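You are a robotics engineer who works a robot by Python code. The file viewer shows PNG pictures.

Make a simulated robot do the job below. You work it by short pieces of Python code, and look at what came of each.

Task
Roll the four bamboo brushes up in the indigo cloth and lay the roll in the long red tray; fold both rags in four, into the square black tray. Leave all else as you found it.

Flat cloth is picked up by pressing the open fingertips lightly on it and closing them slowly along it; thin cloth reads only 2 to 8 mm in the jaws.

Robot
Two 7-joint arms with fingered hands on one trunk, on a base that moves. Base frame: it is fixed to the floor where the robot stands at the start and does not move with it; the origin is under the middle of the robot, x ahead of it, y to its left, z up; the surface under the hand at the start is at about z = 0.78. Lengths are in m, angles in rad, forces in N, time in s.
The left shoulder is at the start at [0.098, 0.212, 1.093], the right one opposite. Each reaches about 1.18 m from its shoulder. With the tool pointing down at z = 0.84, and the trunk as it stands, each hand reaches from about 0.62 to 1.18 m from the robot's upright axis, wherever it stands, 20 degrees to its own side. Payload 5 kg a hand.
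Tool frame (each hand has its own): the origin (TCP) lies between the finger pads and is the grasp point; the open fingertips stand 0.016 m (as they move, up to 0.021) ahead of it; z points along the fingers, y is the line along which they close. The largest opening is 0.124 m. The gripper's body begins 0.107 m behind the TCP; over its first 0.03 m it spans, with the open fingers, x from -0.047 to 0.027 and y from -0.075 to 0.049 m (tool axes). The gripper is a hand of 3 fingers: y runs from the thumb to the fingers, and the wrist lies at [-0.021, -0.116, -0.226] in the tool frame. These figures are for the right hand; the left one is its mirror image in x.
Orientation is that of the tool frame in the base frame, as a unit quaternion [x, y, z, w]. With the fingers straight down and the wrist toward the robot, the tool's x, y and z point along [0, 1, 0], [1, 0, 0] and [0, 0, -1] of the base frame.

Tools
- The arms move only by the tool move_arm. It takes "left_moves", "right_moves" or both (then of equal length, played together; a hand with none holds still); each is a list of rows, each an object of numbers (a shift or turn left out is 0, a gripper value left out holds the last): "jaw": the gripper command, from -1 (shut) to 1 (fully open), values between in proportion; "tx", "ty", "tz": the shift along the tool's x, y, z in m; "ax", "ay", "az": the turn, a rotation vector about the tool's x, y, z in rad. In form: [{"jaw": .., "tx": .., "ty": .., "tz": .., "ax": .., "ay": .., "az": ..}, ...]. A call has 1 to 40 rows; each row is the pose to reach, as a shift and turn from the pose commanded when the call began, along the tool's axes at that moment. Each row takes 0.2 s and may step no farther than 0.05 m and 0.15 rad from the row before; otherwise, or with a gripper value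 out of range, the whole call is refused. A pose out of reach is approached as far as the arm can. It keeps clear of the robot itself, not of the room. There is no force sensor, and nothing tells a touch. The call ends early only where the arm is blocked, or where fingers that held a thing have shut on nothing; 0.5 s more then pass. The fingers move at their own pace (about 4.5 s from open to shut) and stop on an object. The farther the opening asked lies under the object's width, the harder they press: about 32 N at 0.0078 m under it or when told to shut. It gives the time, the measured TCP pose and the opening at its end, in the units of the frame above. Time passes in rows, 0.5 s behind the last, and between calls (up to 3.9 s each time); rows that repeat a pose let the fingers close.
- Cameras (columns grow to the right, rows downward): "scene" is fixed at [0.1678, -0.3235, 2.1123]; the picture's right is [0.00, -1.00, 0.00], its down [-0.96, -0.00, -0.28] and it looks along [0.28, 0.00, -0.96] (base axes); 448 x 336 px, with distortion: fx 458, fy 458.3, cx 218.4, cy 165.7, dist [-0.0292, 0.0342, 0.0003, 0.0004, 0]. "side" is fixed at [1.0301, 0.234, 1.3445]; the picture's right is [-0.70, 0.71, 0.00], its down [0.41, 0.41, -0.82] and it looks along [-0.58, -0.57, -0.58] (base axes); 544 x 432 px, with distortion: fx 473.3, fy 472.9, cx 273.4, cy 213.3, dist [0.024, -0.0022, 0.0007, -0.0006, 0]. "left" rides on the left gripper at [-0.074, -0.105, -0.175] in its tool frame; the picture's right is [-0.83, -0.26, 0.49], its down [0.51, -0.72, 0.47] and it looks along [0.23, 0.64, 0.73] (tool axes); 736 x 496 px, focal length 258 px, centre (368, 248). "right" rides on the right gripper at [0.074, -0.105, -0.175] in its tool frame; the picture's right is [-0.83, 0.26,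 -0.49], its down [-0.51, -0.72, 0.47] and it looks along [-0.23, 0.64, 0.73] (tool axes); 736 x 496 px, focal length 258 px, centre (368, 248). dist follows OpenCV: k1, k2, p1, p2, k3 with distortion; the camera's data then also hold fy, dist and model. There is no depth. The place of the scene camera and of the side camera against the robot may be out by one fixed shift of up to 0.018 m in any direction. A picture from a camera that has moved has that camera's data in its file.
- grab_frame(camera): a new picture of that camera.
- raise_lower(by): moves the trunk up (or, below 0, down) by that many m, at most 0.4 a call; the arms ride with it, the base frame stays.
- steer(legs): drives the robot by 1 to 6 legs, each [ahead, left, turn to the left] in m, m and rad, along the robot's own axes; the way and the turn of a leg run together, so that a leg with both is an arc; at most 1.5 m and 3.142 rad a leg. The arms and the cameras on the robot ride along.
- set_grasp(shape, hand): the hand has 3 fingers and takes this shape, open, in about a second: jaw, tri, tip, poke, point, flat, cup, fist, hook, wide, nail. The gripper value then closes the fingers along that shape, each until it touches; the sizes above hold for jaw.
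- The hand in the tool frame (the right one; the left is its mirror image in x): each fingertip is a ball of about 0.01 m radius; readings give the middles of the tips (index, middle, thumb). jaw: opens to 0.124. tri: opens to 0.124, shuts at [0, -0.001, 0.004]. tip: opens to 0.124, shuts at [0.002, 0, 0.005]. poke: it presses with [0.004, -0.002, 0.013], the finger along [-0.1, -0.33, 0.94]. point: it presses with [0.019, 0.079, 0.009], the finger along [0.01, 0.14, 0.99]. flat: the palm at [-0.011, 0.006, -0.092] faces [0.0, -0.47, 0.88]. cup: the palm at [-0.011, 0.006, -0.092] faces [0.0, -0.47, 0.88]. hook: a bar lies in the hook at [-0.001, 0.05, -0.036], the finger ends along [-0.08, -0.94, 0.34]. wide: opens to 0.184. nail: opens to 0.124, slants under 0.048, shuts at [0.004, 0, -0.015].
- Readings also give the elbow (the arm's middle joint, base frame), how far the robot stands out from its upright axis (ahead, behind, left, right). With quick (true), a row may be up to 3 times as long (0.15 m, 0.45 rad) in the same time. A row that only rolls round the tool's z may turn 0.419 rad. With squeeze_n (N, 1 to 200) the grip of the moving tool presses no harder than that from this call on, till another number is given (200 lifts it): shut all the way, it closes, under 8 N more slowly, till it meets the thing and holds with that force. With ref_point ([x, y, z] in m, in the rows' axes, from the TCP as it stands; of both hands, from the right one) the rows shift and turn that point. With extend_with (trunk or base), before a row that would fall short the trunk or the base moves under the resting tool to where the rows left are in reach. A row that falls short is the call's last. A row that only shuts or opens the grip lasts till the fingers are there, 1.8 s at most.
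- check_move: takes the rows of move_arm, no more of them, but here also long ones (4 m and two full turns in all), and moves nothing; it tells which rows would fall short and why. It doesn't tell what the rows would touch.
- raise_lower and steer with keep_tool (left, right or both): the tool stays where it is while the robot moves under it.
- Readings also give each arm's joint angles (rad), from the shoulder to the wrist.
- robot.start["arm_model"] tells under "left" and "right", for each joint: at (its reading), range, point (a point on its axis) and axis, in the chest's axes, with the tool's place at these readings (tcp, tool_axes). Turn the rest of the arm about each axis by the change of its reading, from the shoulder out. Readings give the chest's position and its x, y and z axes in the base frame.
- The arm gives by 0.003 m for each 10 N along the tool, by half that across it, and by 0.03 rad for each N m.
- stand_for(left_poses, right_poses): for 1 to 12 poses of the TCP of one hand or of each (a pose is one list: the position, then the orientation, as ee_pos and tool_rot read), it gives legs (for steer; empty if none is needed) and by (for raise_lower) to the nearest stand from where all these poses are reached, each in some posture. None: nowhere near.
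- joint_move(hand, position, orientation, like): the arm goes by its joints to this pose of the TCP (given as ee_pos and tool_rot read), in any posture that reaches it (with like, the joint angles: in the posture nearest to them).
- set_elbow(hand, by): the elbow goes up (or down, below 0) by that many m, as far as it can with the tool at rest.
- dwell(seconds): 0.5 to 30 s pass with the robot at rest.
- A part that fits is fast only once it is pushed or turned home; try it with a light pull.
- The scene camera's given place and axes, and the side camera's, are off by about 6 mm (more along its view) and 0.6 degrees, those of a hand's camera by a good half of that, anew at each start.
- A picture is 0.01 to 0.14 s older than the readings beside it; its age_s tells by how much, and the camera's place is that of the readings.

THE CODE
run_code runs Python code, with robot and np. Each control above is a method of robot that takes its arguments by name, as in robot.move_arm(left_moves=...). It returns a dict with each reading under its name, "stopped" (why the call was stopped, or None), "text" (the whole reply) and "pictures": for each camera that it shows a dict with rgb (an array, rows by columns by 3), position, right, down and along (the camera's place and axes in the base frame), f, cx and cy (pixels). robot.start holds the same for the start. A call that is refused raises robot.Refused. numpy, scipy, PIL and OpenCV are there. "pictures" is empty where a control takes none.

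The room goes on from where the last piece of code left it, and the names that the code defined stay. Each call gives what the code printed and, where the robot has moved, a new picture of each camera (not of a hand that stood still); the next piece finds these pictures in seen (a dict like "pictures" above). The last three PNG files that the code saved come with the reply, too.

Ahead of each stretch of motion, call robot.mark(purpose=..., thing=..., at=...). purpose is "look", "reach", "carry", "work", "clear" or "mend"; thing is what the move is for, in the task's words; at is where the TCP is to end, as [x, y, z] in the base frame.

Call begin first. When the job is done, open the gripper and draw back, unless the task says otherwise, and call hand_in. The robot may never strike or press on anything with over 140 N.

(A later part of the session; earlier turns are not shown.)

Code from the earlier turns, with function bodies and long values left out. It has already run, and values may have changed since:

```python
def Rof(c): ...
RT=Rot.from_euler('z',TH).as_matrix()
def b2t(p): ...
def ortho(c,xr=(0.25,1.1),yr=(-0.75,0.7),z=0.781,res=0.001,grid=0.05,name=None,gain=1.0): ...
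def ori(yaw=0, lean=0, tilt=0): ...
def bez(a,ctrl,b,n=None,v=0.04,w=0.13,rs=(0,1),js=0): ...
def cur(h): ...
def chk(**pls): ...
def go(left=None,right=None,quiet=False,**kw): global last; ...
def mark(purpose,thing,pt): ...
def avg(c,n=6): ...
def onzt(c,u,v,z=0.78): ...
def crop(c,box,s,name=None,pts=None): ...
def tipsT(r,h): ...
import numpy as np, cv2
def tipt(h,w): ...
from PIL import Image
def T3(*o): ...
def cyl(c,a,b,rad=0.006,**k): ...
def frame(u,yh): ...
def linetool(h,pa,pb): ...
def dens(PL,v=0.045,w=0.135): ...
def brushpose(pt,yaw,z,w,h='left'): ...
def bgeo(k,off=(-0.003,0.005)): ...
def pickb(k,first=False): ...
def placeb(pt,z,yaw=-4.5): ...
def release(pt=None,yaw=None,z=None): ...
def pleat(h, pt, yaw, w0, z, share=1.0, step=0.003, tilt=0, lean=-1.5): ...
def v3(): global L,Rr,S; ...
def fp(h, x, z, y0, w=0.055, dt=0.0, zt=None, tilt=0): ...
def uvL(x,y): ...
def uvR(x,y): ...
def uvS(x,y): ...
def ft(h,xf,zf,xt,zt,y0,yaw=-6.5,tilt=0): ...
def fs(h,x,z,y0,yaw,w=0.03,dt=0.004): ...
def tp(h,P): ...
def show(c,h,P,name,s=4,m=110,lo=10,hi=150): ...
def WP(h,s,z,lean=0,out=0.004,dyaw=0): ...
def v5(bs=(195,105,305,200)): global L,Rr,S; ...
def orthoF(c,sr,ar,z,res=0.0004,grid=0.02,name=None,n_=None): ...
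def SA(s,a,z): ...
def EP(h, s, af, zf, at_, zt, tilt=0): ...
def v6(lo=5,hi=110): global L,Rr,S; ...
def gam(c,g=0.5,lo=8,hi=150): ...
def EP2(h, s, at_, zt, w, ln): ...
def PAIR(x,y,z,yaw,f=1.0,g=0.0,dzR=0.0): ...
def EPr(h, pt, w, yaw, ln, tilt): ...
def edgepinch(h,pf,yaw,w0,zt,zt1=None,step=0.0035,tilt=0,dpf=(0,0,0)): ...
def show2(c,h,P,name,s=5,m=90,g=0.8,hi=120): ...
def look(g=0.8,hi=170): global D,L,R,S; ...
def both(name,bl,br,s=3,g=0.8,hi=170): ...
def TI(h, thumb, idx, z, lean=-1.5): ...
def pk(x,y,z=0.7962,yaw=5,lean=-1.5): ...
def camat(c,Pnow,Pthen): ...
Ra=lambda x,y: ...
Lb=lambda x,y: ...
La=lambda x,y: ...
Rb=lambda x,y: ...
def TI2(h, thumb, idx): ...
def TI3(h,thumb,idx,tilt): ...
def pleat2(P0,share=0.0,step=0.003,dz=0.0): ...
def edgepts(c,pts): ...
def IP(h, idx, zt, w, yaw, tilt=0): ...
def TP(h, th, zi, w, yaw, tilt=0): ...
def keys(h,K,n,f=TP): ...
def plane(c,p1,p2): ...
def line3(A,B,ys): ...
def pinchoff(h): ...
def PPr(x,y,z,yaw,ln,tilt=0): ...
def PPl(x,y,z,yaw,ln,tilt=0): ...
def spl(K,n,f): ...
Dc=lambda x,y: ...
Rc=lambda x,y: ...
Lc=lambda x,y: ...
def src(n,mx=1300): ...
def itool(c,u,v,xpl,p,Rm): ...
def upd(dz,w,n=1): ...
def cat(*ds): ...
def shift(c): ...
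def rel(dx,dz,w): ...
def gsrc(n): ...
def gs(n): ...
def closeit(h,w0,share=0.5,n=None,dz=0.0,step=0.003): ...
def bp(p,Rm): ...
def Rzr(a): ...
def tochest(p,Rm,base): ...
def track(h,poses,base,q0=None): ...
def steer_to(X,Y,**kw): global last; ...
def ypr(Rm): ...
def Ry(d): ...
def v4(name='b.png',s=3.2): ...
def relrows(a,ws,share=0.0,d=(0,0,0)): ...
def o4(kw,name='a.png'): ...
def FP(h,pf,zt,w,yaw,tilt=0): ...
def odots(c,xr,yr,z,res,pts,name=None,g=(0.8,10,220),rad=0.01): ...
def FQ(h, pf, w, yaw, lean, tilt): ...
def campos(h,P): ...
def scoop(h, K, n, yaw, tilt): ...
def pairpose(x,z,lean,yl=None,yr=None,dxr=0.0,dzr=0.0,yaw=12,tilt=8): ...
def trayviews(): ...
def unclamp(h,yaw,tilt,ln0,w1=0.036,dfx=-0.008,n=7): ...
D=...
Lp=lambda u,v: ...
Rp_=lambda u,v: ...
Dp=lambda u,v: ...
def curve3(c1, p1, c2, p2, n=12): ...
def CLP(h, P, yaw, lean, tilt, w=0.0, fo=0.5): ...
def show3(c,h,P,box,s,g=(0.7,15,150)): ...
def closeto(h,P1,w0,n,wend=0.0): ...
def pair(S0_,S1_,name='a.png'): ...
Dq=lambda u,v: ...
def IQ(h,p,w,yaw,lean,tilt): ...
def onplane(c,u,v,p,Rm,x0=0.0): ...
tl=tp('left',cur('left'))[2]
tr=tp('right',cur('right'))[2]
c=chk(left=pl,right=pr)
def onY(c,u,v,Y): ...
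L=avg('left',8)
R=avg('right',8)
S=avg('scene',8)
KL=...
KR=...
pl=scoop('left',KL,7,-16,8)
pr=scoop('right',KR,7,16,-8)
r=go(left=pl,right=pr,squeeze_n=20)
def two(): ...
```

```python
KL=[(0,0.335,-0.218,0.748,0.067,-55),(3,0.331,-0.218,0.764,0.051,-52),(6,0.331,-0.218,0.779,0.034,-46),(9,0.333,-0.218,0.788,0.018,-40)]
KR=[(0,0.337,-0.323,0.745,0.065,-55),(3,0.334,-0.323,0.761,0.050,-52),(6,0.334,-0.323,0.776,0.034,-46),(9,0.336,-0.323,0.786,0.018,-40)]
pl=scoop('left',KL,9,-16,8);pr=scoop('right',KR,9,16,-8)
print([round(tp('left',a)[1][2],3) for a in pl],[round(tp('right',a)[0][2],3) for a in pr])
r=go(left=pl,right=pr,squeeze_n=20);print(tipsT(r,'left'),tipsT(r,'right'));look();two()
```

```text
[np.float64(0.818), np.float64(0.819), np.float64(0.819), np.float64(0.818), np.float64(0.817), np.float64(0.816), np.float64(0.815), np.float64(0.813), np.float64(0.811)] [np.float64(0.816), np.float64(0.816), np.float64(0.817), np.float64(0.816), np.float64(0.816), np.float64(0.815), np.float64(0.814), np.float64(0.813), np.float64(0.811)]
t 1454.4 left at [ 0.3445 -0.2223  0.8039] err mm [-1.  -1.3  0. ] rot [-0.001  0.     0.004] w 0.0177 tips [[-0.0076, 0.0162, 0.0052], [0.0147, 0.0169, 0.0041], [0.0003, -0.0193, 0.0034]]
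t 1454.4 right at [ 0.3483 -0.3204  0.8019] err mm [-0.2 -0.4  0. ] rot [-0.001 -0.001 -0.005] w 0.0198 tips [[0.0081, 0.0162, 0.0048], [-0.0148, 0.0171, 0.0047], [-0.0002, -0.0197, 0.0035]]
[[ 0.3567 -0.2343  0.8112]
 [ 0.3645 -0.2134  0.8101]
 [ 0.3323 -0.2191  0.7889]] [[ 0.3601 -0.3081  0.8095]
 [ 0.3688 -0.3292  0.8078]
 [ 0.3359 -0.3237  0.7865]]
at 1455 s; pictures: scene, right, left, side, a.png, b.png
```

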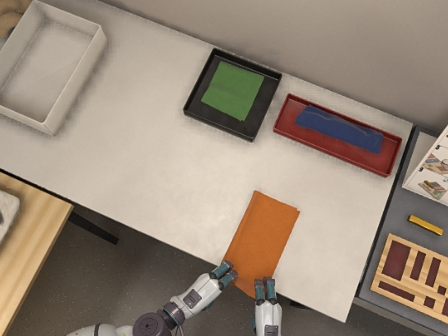

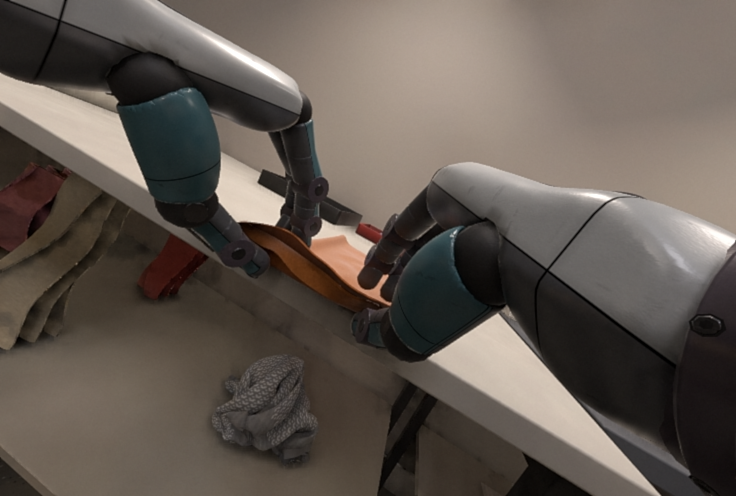

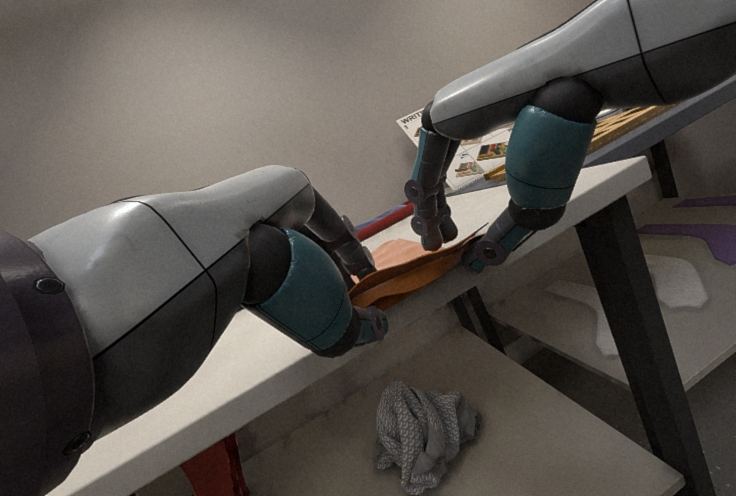

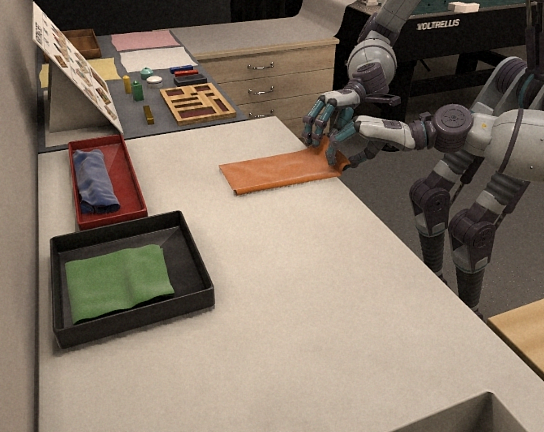

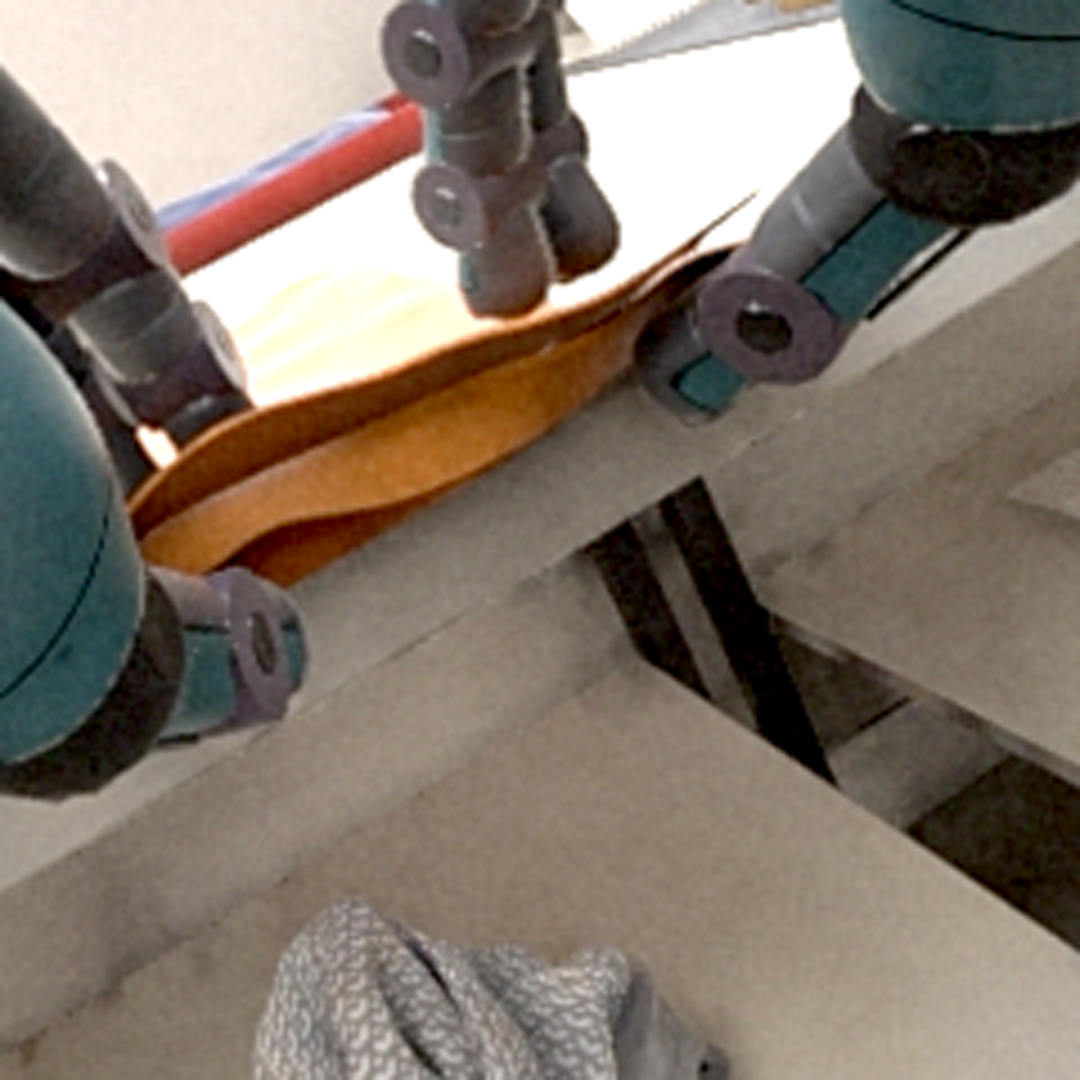

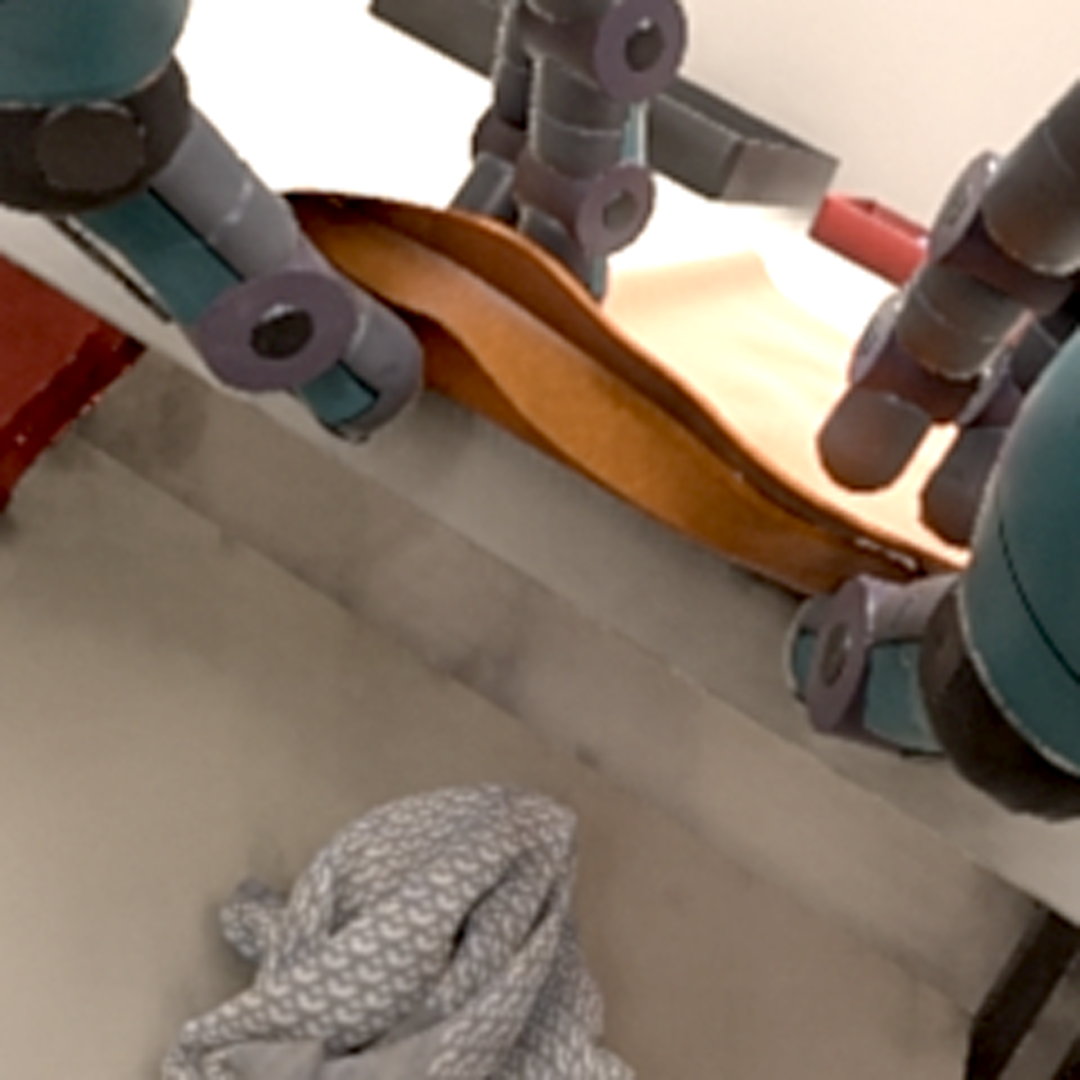

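```python
pl=[EPr('left',(0.334,-0.218,0.789),0.013,-16,-39,8),EPr('left',(0.335,-0.218,0.790),0.008,-16,-38,8)]
pr=[EPr('right',(0.337,-0.323,0.787),0.013,16,-39,-8),EPr('right',(0.338,-0.323,0.788),0.008,16,-38,-8)]
eL=EPr('left',(0.336,-0.218,0.791),0.002,-16,-38,8);eR=EPr('right',(0.339,-0.323,0.789),0.002,16,-38,-8)
pl+=[(eL[0],eL[1],-1)]*2;pr+=[(eR[0],eR[1],-1)]*2
r=go(left=pl,right=pr,squeeze_n=20);print(tipsT(r,'left'),tipsT(r,'right'));look();two()
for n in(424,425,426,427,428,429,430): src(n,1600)
```

```text
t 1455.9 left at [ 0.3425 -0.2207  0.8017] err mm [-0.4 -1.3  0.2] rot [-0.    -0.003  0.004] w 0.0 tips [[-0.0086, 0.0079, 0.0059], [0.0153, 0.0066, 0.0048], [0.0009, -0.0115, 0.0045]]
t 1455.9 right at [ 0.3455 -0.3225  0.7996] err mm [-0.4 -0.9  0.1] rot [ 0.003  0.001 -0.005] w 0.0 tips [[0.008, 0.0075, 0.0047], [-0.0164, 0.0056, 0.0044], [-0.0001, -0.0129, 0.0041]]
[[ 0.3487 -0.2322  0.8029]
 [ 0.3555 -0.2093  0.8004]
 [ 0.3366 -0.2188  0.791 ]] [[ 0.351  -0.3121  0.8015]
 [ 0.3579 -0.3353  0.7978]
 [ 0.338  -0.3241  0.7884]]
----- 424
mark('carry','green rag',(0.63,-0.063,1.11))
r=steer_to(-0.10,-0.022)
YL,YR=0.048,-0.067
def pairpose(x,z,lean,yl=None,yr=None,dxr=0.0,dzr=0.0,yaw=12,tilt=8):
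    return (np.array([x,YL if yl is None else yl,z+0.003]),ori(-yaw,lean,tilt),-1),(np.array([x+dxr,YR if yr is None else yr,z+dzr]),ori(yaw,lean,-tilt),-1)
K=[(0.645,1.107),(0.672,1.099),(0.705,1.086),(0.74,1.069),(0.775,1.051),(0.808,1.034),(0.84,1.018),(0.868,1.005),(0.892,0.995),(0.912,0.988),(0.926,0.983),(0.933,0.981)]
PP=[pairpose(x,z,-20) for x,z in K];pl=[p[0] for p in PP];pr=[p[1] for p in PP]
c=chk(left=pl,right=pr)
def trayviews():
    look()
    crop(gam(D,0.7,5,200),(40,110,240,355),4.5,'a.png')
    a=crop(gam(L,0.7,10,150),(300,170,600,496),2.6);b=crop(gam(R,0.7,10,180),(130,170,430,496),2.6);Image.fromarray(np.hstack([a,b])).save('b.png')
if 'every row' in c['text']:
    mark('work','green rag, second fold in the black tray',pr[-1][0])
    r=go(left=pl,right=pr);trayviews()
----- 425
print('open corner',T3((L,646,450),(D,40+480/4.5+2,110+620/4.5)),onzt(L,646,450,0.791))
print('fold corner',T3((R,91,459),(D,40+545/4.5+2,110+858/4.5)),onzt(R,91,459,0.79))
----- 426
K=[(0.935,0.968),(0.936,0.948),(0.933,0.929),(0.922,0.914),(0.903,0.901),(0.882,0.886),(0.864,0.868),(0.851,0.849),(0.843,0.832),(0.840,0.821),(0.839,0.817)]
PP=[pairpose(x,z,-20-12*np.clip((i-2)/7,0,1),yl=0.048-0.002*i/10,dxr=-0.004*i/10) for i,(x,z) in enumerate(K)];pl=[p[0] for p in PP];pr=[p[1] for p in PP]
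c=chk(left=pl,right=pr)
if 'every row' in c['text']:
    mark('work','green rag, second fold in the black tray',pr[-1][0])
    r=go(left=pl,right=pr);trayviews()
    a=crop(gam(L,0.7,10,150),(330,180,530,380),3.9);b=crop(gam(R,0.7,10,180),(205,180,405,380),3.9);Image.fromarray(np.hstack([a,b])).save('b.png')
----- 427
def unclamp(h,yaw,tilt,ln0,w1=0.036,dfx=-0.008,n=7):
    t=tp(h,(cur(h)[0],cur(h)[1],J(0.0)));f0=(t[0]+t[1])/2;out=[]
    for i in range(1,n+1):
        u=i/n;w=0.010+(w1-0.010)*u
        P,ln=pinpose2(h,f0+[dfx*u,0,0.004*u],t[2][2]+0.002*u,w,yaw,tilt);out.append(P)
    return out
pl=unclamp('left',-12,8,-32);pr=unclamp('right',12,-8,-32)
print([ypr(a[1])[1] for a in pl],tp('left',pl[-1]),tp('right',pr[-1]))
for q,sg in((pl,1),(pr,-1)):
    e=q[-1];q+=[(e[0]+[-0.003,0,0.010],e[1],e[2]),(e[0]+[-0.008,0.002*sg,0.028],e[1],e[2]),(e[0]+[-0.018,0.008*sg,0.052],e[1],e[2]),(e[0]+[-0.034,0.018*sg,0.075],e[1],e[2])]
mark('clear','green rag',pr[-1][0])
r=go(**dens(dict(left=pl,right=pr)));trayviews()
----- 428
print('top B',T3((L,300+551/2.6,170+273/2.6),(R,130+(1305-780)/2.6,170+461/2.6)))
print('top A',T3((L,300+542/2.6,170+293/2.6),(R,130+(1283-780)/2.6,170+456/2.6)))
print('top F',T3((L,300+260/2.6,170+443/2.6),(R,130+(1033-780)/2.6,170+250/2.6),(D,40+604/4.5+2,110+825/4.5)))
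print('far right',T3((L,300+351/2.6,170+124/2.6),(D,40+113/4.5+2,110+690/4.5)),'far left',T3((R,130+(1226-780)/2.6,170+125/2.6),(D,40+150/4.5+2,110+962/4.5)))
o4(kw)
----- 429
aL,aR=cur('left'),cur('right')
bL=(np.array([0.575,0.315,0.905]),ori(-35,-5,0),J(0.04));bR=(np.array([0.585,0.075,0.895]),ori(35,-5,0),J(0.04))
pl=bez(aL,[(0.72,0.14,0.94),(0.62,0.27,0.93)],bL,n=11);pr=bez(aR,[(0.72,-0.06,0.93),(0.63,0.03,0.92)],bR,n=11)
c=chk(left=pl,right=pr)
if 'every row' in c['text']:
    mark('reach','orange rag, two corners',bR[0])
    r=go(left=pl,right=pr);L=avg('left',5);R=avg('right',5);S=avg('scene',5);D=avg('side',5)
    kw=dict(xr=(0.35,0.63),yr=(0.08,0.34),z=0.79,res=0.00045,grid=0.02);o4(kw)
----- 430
at 1457 s; pictures: scene, right, left, side, a.png, b.png
```

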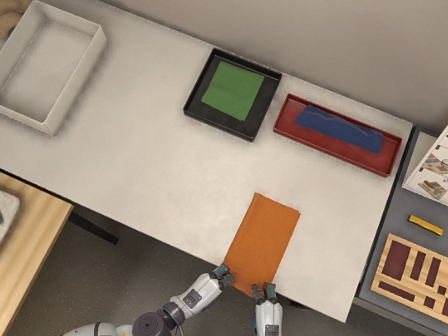

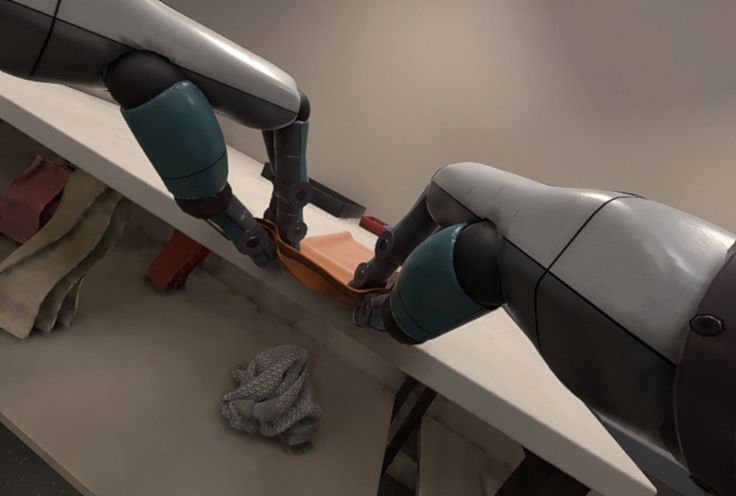

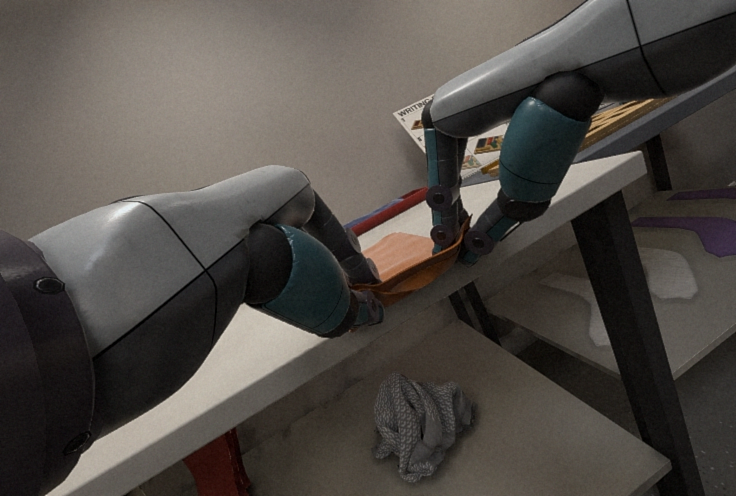

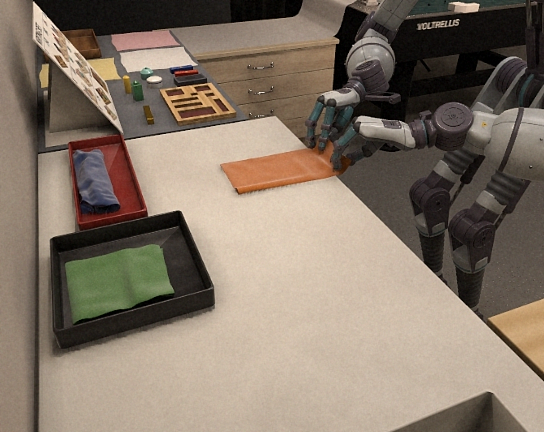

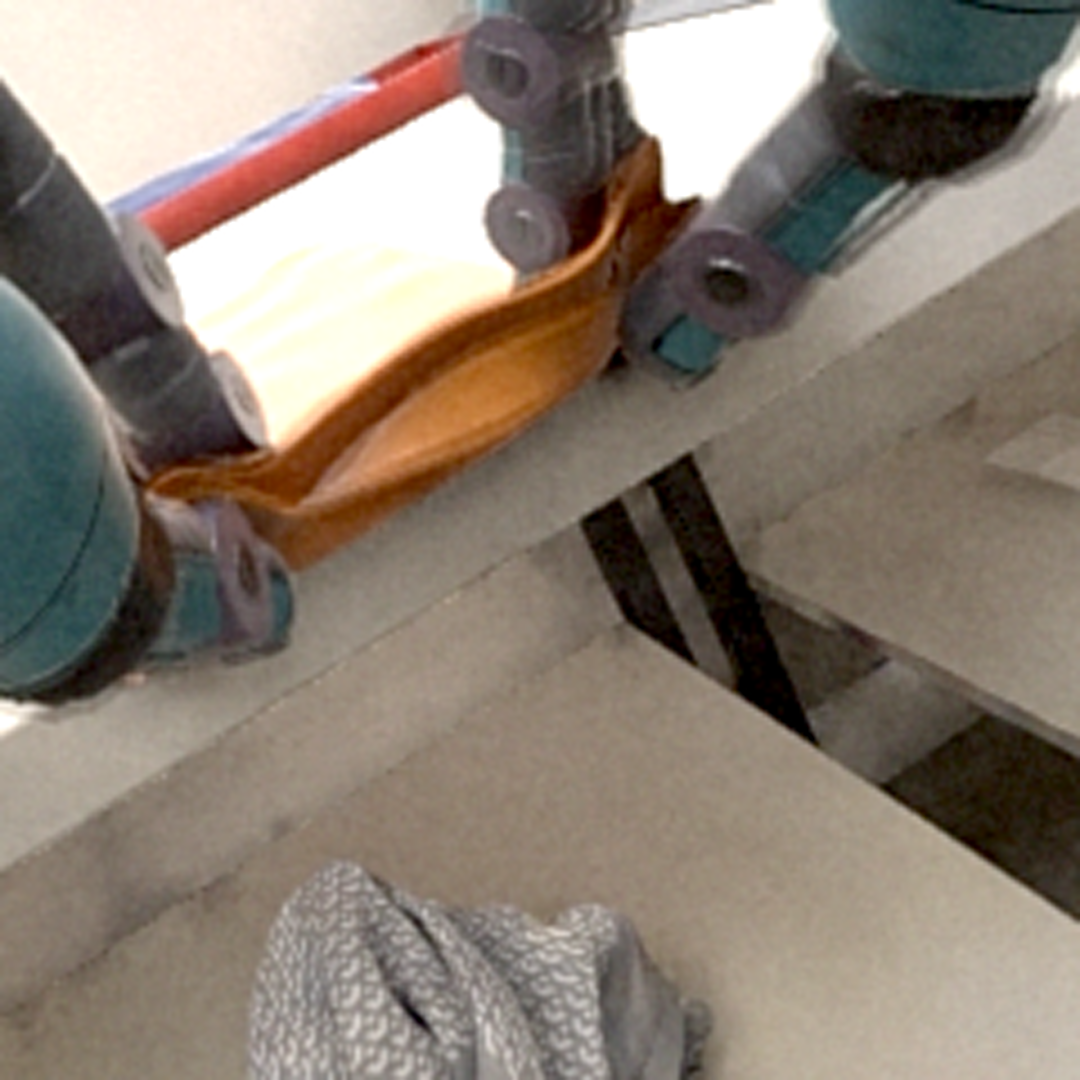

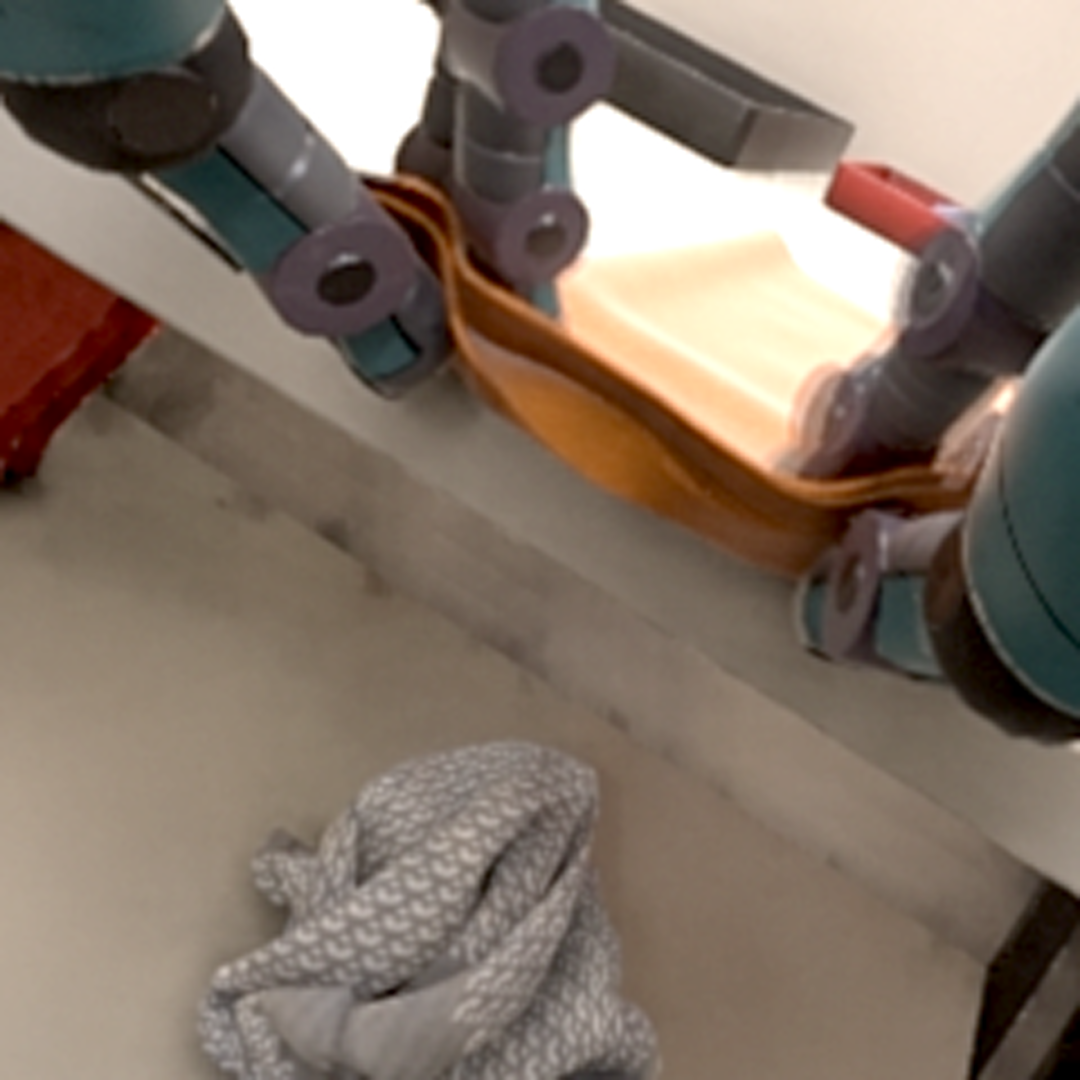

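```python
aL,aR=cur('left'),cur('right');print(aL[0],aR[0])
bL=(np.array([0.53,-0.216,1.113]),ori(-12,-20,8),-1);bR=(np.array([0.53,-0.326,1.11]),ori(12,-20,-8),-1)
pl=bez(aL,[aL[0]+[0.005,0.002,0.07],(0.42,-0.216,1.0)],bL,n=16,rs=(0.25,1));pr=bez(aR,[aR[0]+[0.003,-0.003,0.07],(0.42,-0.326,0.997)],bR,n=16,rs=(0.25,1))
c=chk(left=pl,right=pr)
if 'every row' in c['text']:
    mark('carry','orange rag',bR[0])
    r=go(left=pl,right=pr);look()
    crop(gam(D,0.7,10,200),(190,0,370,200),5.5,'a.png')
    a=crop(gam(L,0.7,10,150),(300,170,600,496),2.6);b=crop(gam(R,0.7,10,180),(130,170,430,496),2.6);Image.fromarray(np.hstack([a,b])).save('b.png')
```

```text
[ 0.3429 -0.2194  0.8015] [ 0.3459 -0.3216  0.7995]
CHECK every row is in reach
left fingertips at the last pose, as now bent (base frame): [[0.4, -0.424, 1.112], [0.411, -0.402, 1.109], [0.392, -0.408, 1.107]]
right fingertips at the last pose, as now bent (base frame): [[0.36, -0.501, 1.108], [0.355, -0.528, 1.104], [0.344, -0.51, 1.102]]
t 1460.6 left at [ 0.5286 -0.2205  1.1129] err mm [-1.4 -4.5 -0.1] rot [-0.007  0.002 -0.005] w 0.0 tips [[-0.0086, 0.0079, 0.0059], [0.0162, 0.0036, 0.0048], [0.0006, -0.0091, 0.0048]]
t 1460.6 right at [ 0.5292 -0.3237  1.1086] err mm [-0.8  2.3 -1.4] rot [ 0.008  0.    -0.   ] w 0.0 tips [[0.0033, 0.0058, 0.0055], [-0.0161, 0.0017, 0.0059], [-0.0032, -0.0123, 0.0045]]
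at 1463 s; pictures: scene, right, left, side, a.png, b.png
```

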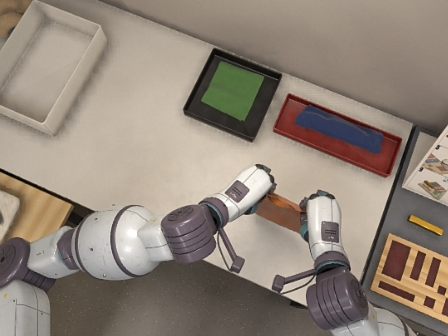

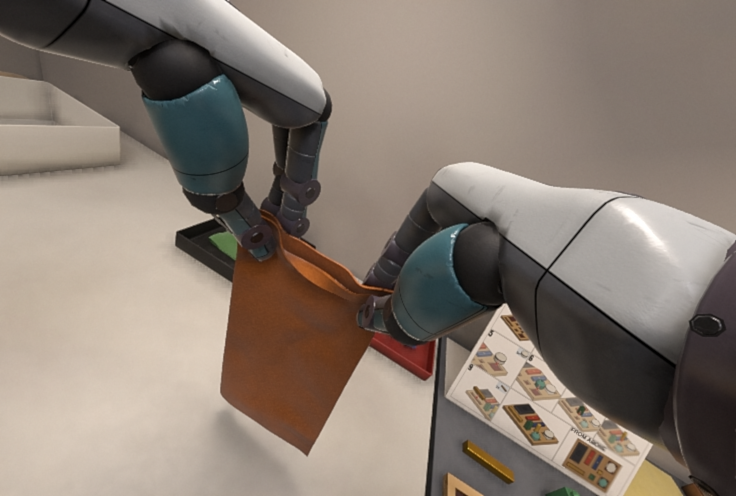

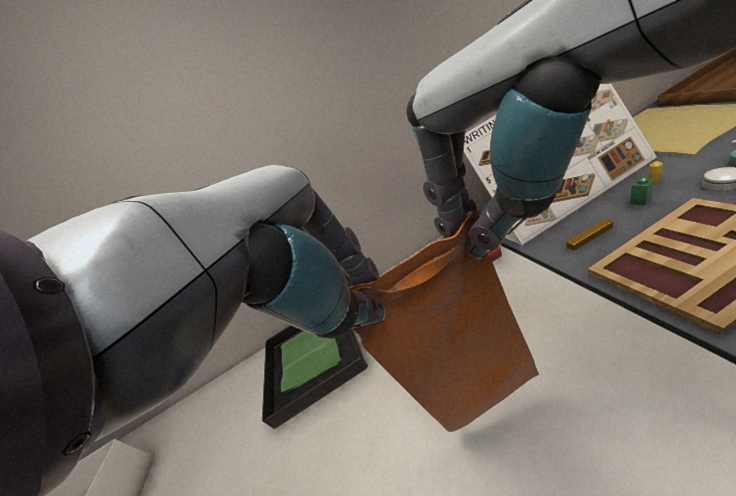

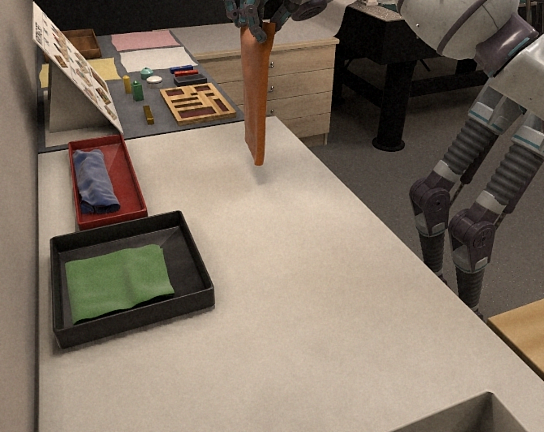

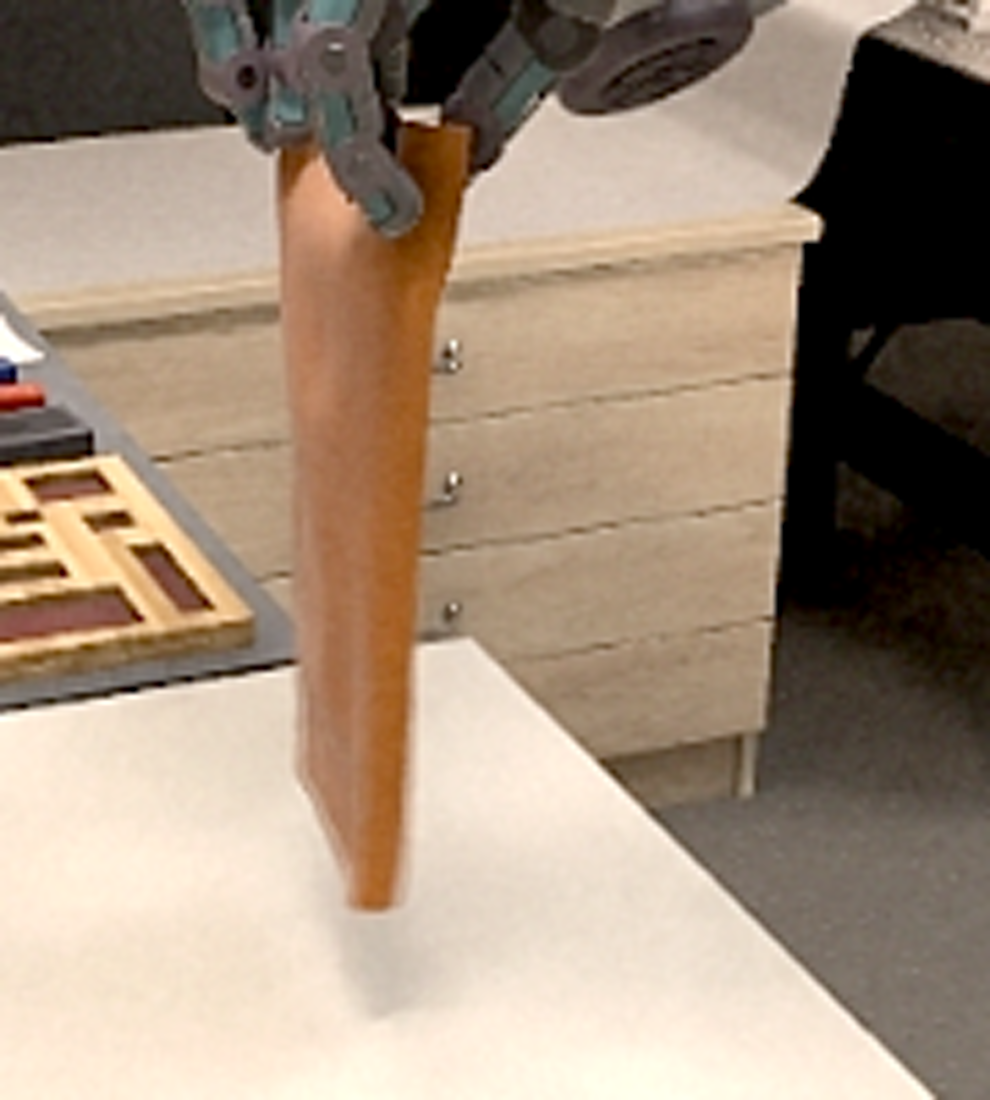

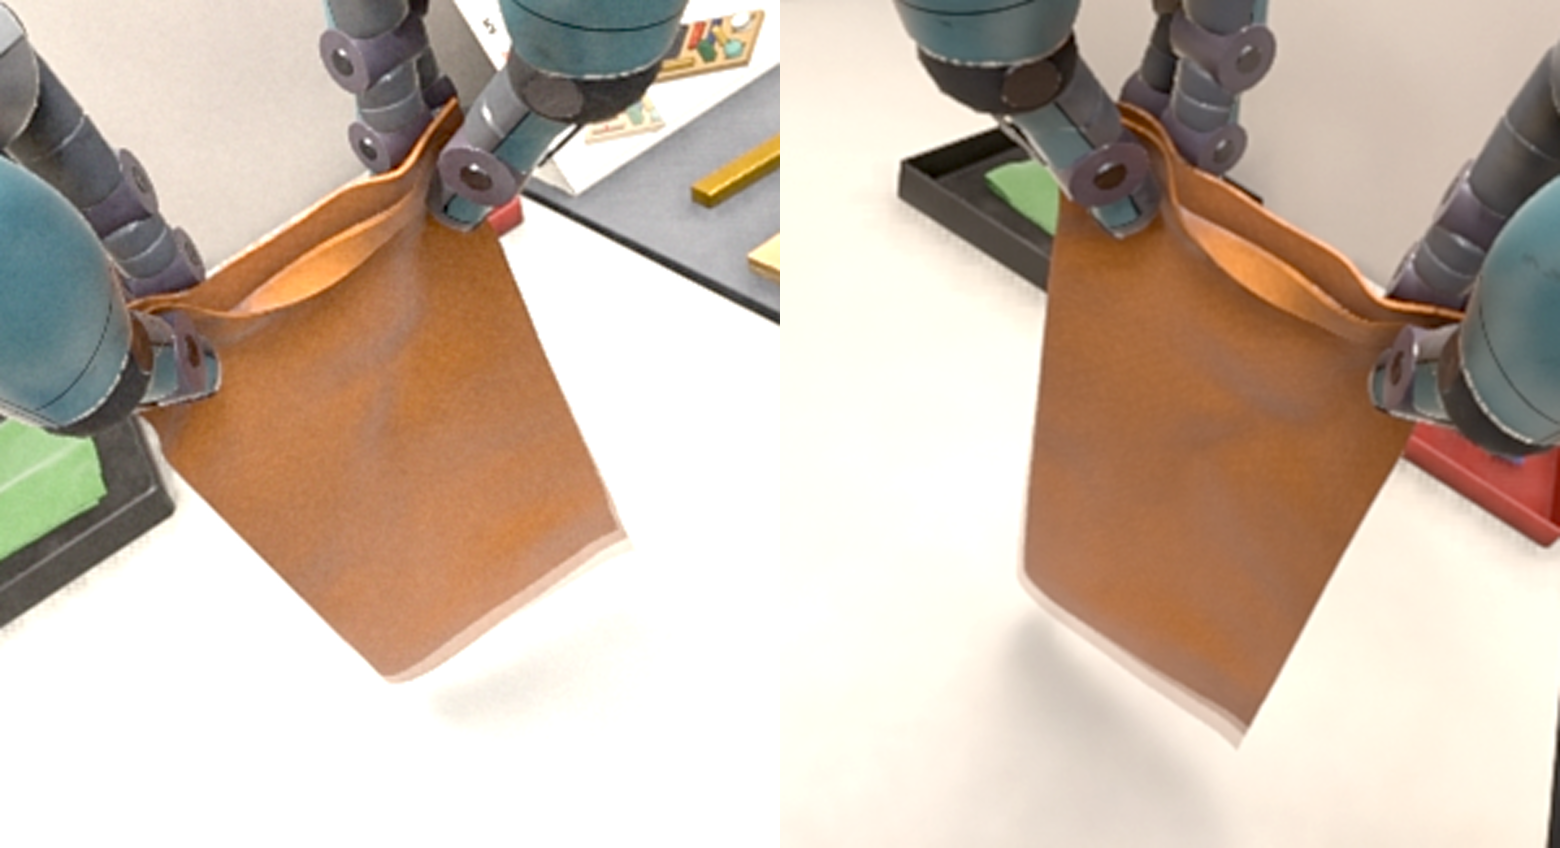

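```python
print('hem',T3((L,538,374),(R,307,455)),T3((L,451,431),(R,221,393)))
aL,aR=cur('left'),cur('right')
mark('carry','orange rag',(0.63,-0.075,1.11))
r=go(left=[(aL[0]+[0,-0.005,0],aL[1],-1)],right=[(aR[0]+[0,0.004,0],aR[1],-1)])
r=steer_to(-0.10,-0.050)
YL,YR=0.026,-0.075
K=[(0.645,1.107),(0.672,1.099),(0.705,1.087),(0.74,1.072),(0.775,1.056),(0.808,1.041),(0.836,1.028),(0.86,1.016),(0.879,1.006),(0.891,0.999),(0.898,0.995)]
PP=[pairpose(x,z,-20) for x,z in K];pl=[p[0] for p in PP];pr=[p[1] for p in PP]
c=chk(left=pl,right=pr)
if 'every row' in c['text'] and abs(cur('left')[0][1]-YL)<0.02:
    mark('work','orange rag, second fold in the black tray',pr[-1][0])
    r=go(left=pl,right=pr);trayviews()
```

```text
hem (array([ 0.5319, -0.3663,  0.8284]), [0.0028, 0.0028]) (array([ 0.5392, -0.2191,  0.8193]), [0.0026, 0.0026])
t 1463.3 left at [ 0.5296 -0.2229  1.1133] err mm [-0.4 -1.9  0.3] rot [-0.006  0.001 -0.003] w 0.0 tips [[-0.0086, 0.0079, 0.0059], [0.0162, 0.0036, 0.0048], [0.0006, -0.0091, 0.0048]]
t 1463.3 right at [ 0.5294 -0.3228  1.1097] err mm [-0.6 -0.8 -0.3] rot [ 0.004 -0.002 -0.002] w 0.0 tips [[0.0033, 0.0058, 0.0055], [-0.0161, 0.0017, 0.0059], [-0.0032, -0.0123, 0.0045]]
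base None [-0.1004 -0.0475  0.    ] -0.413
left [0.6291 0.0284 1.1136]
right [ 0.6289 -0.0717  1.1102]
CHECK every row is in reach
left fingertips at the last pose, as now bent (base frame): [[0.835, -0.349, 0.996], [0.846, -0.328, 0.992], [0.827, -0.333, 0.991]]
right fingertips at the last pose, as now bent (base frame): [[0.8, -0.426, 0.992], [0.794, -0.445, 0.988], [0.783, -0.43, 0.986]]
t 1469.9 left at [0.8981 0.0256 0.9973] err mm [ 0.1 -0.4 -0.7] rot [-0.006  0.004 -0.003] w 0.0 tips [[-0.0086, 0.0079, 0.0059], [0.0162, 0.0036, 0.0048], [0.0006, -0.0091, 0.0048]]
t 1469.9 right at [ 0.8981 -0.0743  0.9945] err mm [ 0.1  0.7 -0.5] rot [-0.     0.002  0.   ] w 0.0 tips [[0.0033, 0.0058, 0.0055], [-0.0161, 0.0017, 0.0059], [-0.0032, -0.0123, 0.0045]]
at 1470 s; pictures: scene, right, left, side, a.png, b.png
```

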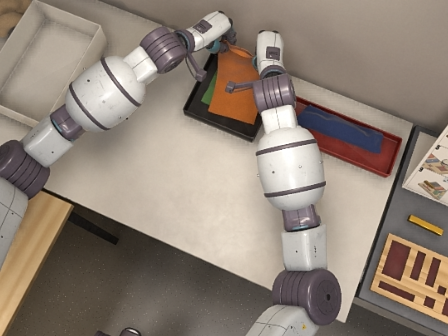

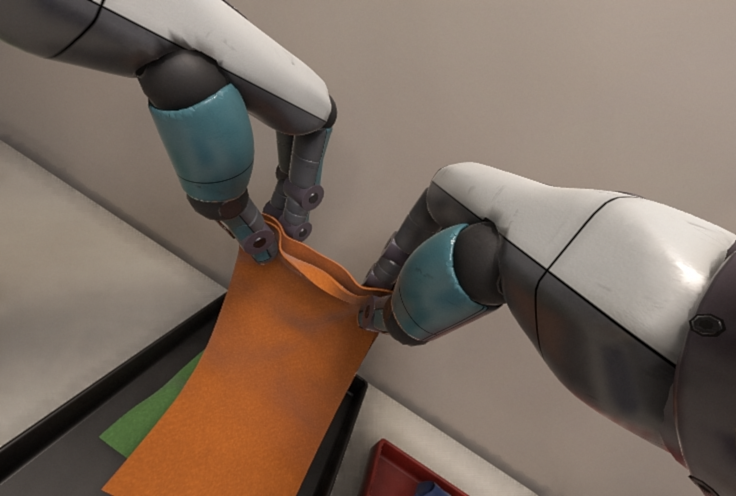

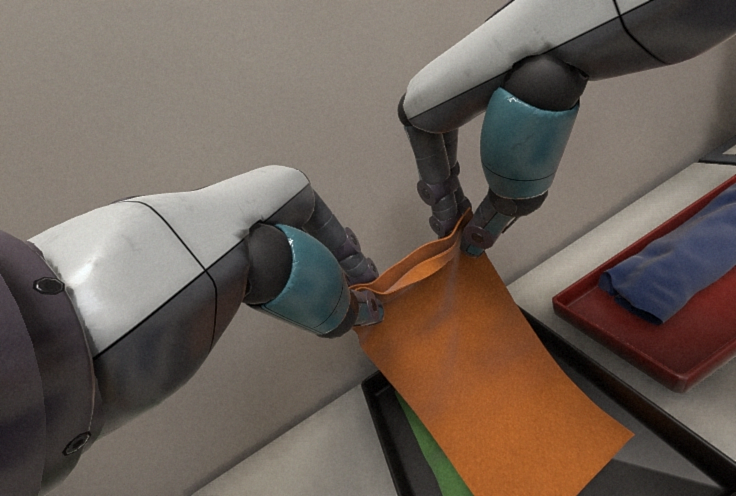

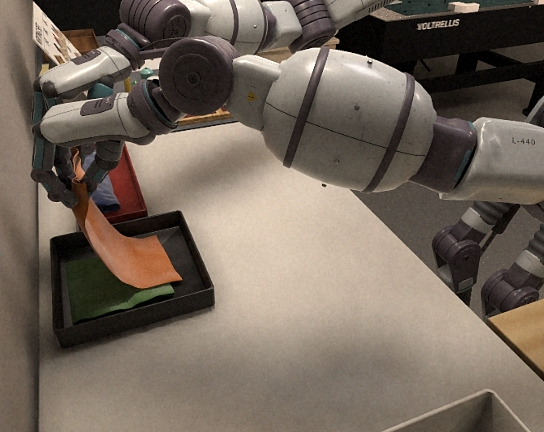

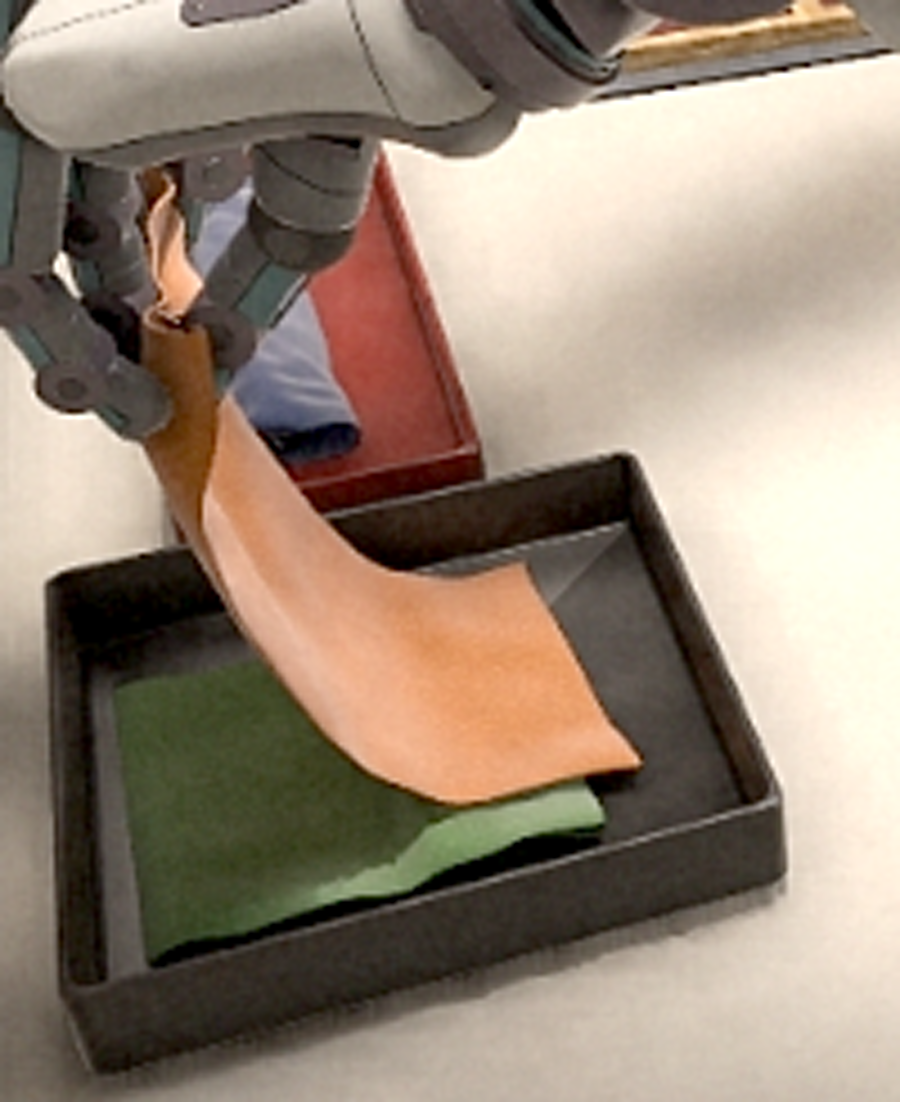

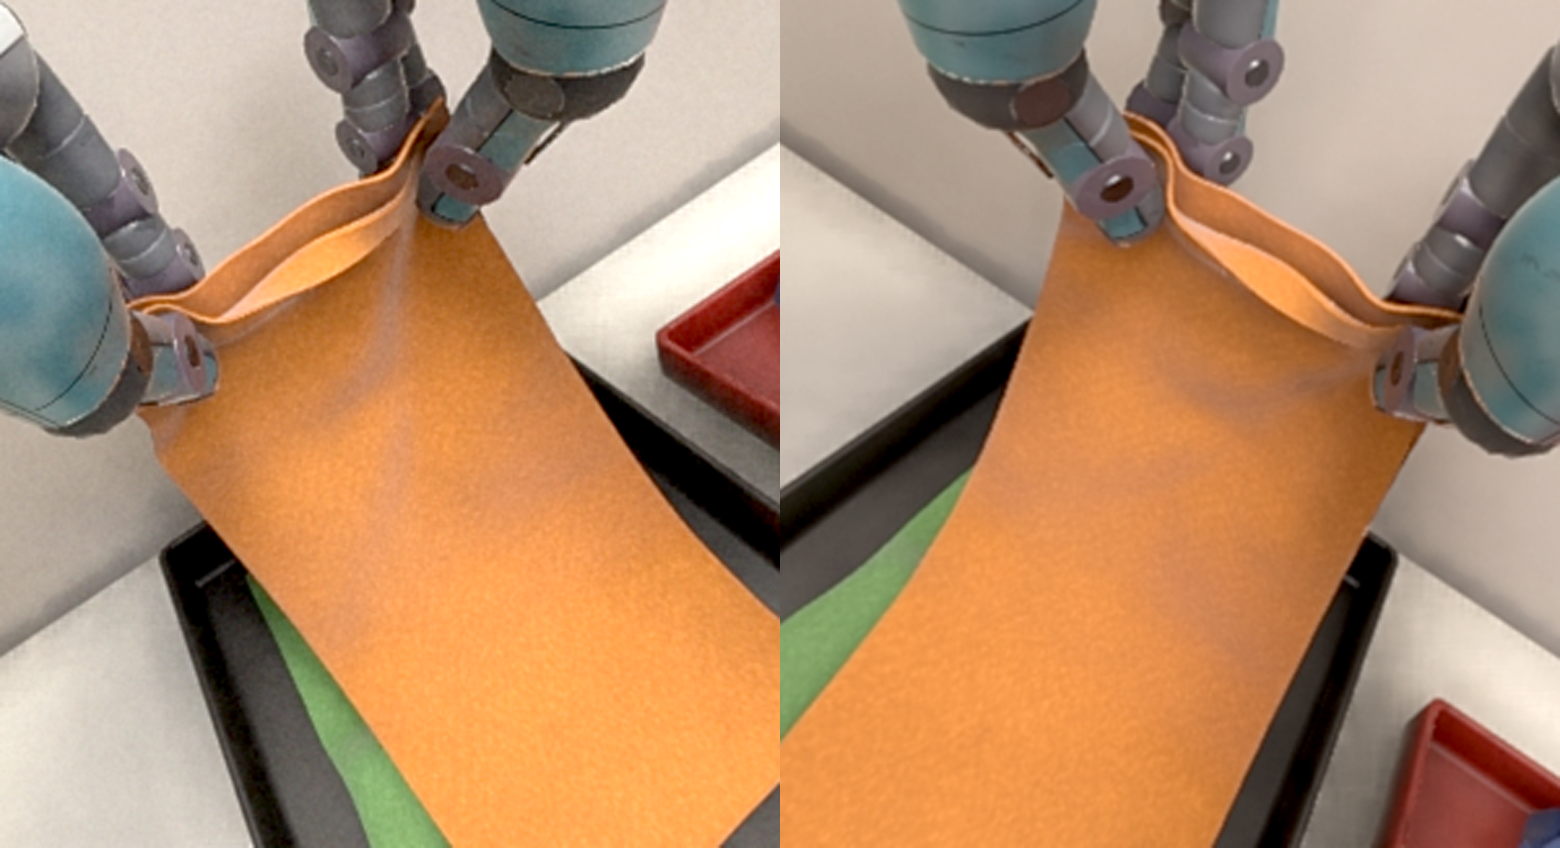

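```python
print('open corner',T3((L,635,434),(D,40+527/4.5+2,110+565/4.5)),onzt(L,635,434,0.792))
print('fold corner',T3((R,102,490),(D,40+641/4.5+2,110+765/4.5)),onzt(R,102,490,0.80))
print('green nl',T3((R,99,437),(D,40+606/4.5+2,110+825/4.5)))
S=avg('scene',8)
k=dict(xr=(0.72,0.99),yr=(-0.16,0.12),z=0.795,res=0.0004,grid=0.02)
Image.fromarray(np.hstack([ortho(gam(S,0.8,10,220),**k),ortho(gam(D,0.8,10,220),**k)])).save('a.png')
a=crop(gam(L,0.7,10,150),(540,360,680,496),5.5);b=crop(gam(R,0.7,10,180),(60,360,200,496),5.5);Image.fromarray(np.hstack([a,b])).save('b.png')
```

```text
open corner (array([ 0.7895, -0.1142,  0.7902]), [0.0024, 0.0024]) [ 0.7915 -0.1144  0.792 ]
fold corner (array([0.7701, 0.0281, 0.7925]), [0.0009, 0.0009]) [0.7684 0.0263 0.8   ]
green nl (array([0.7899, 0.0613, 0.7992]), [0.0006, 0.0006])
at 1470 s; pictures: a.png, b.png
```

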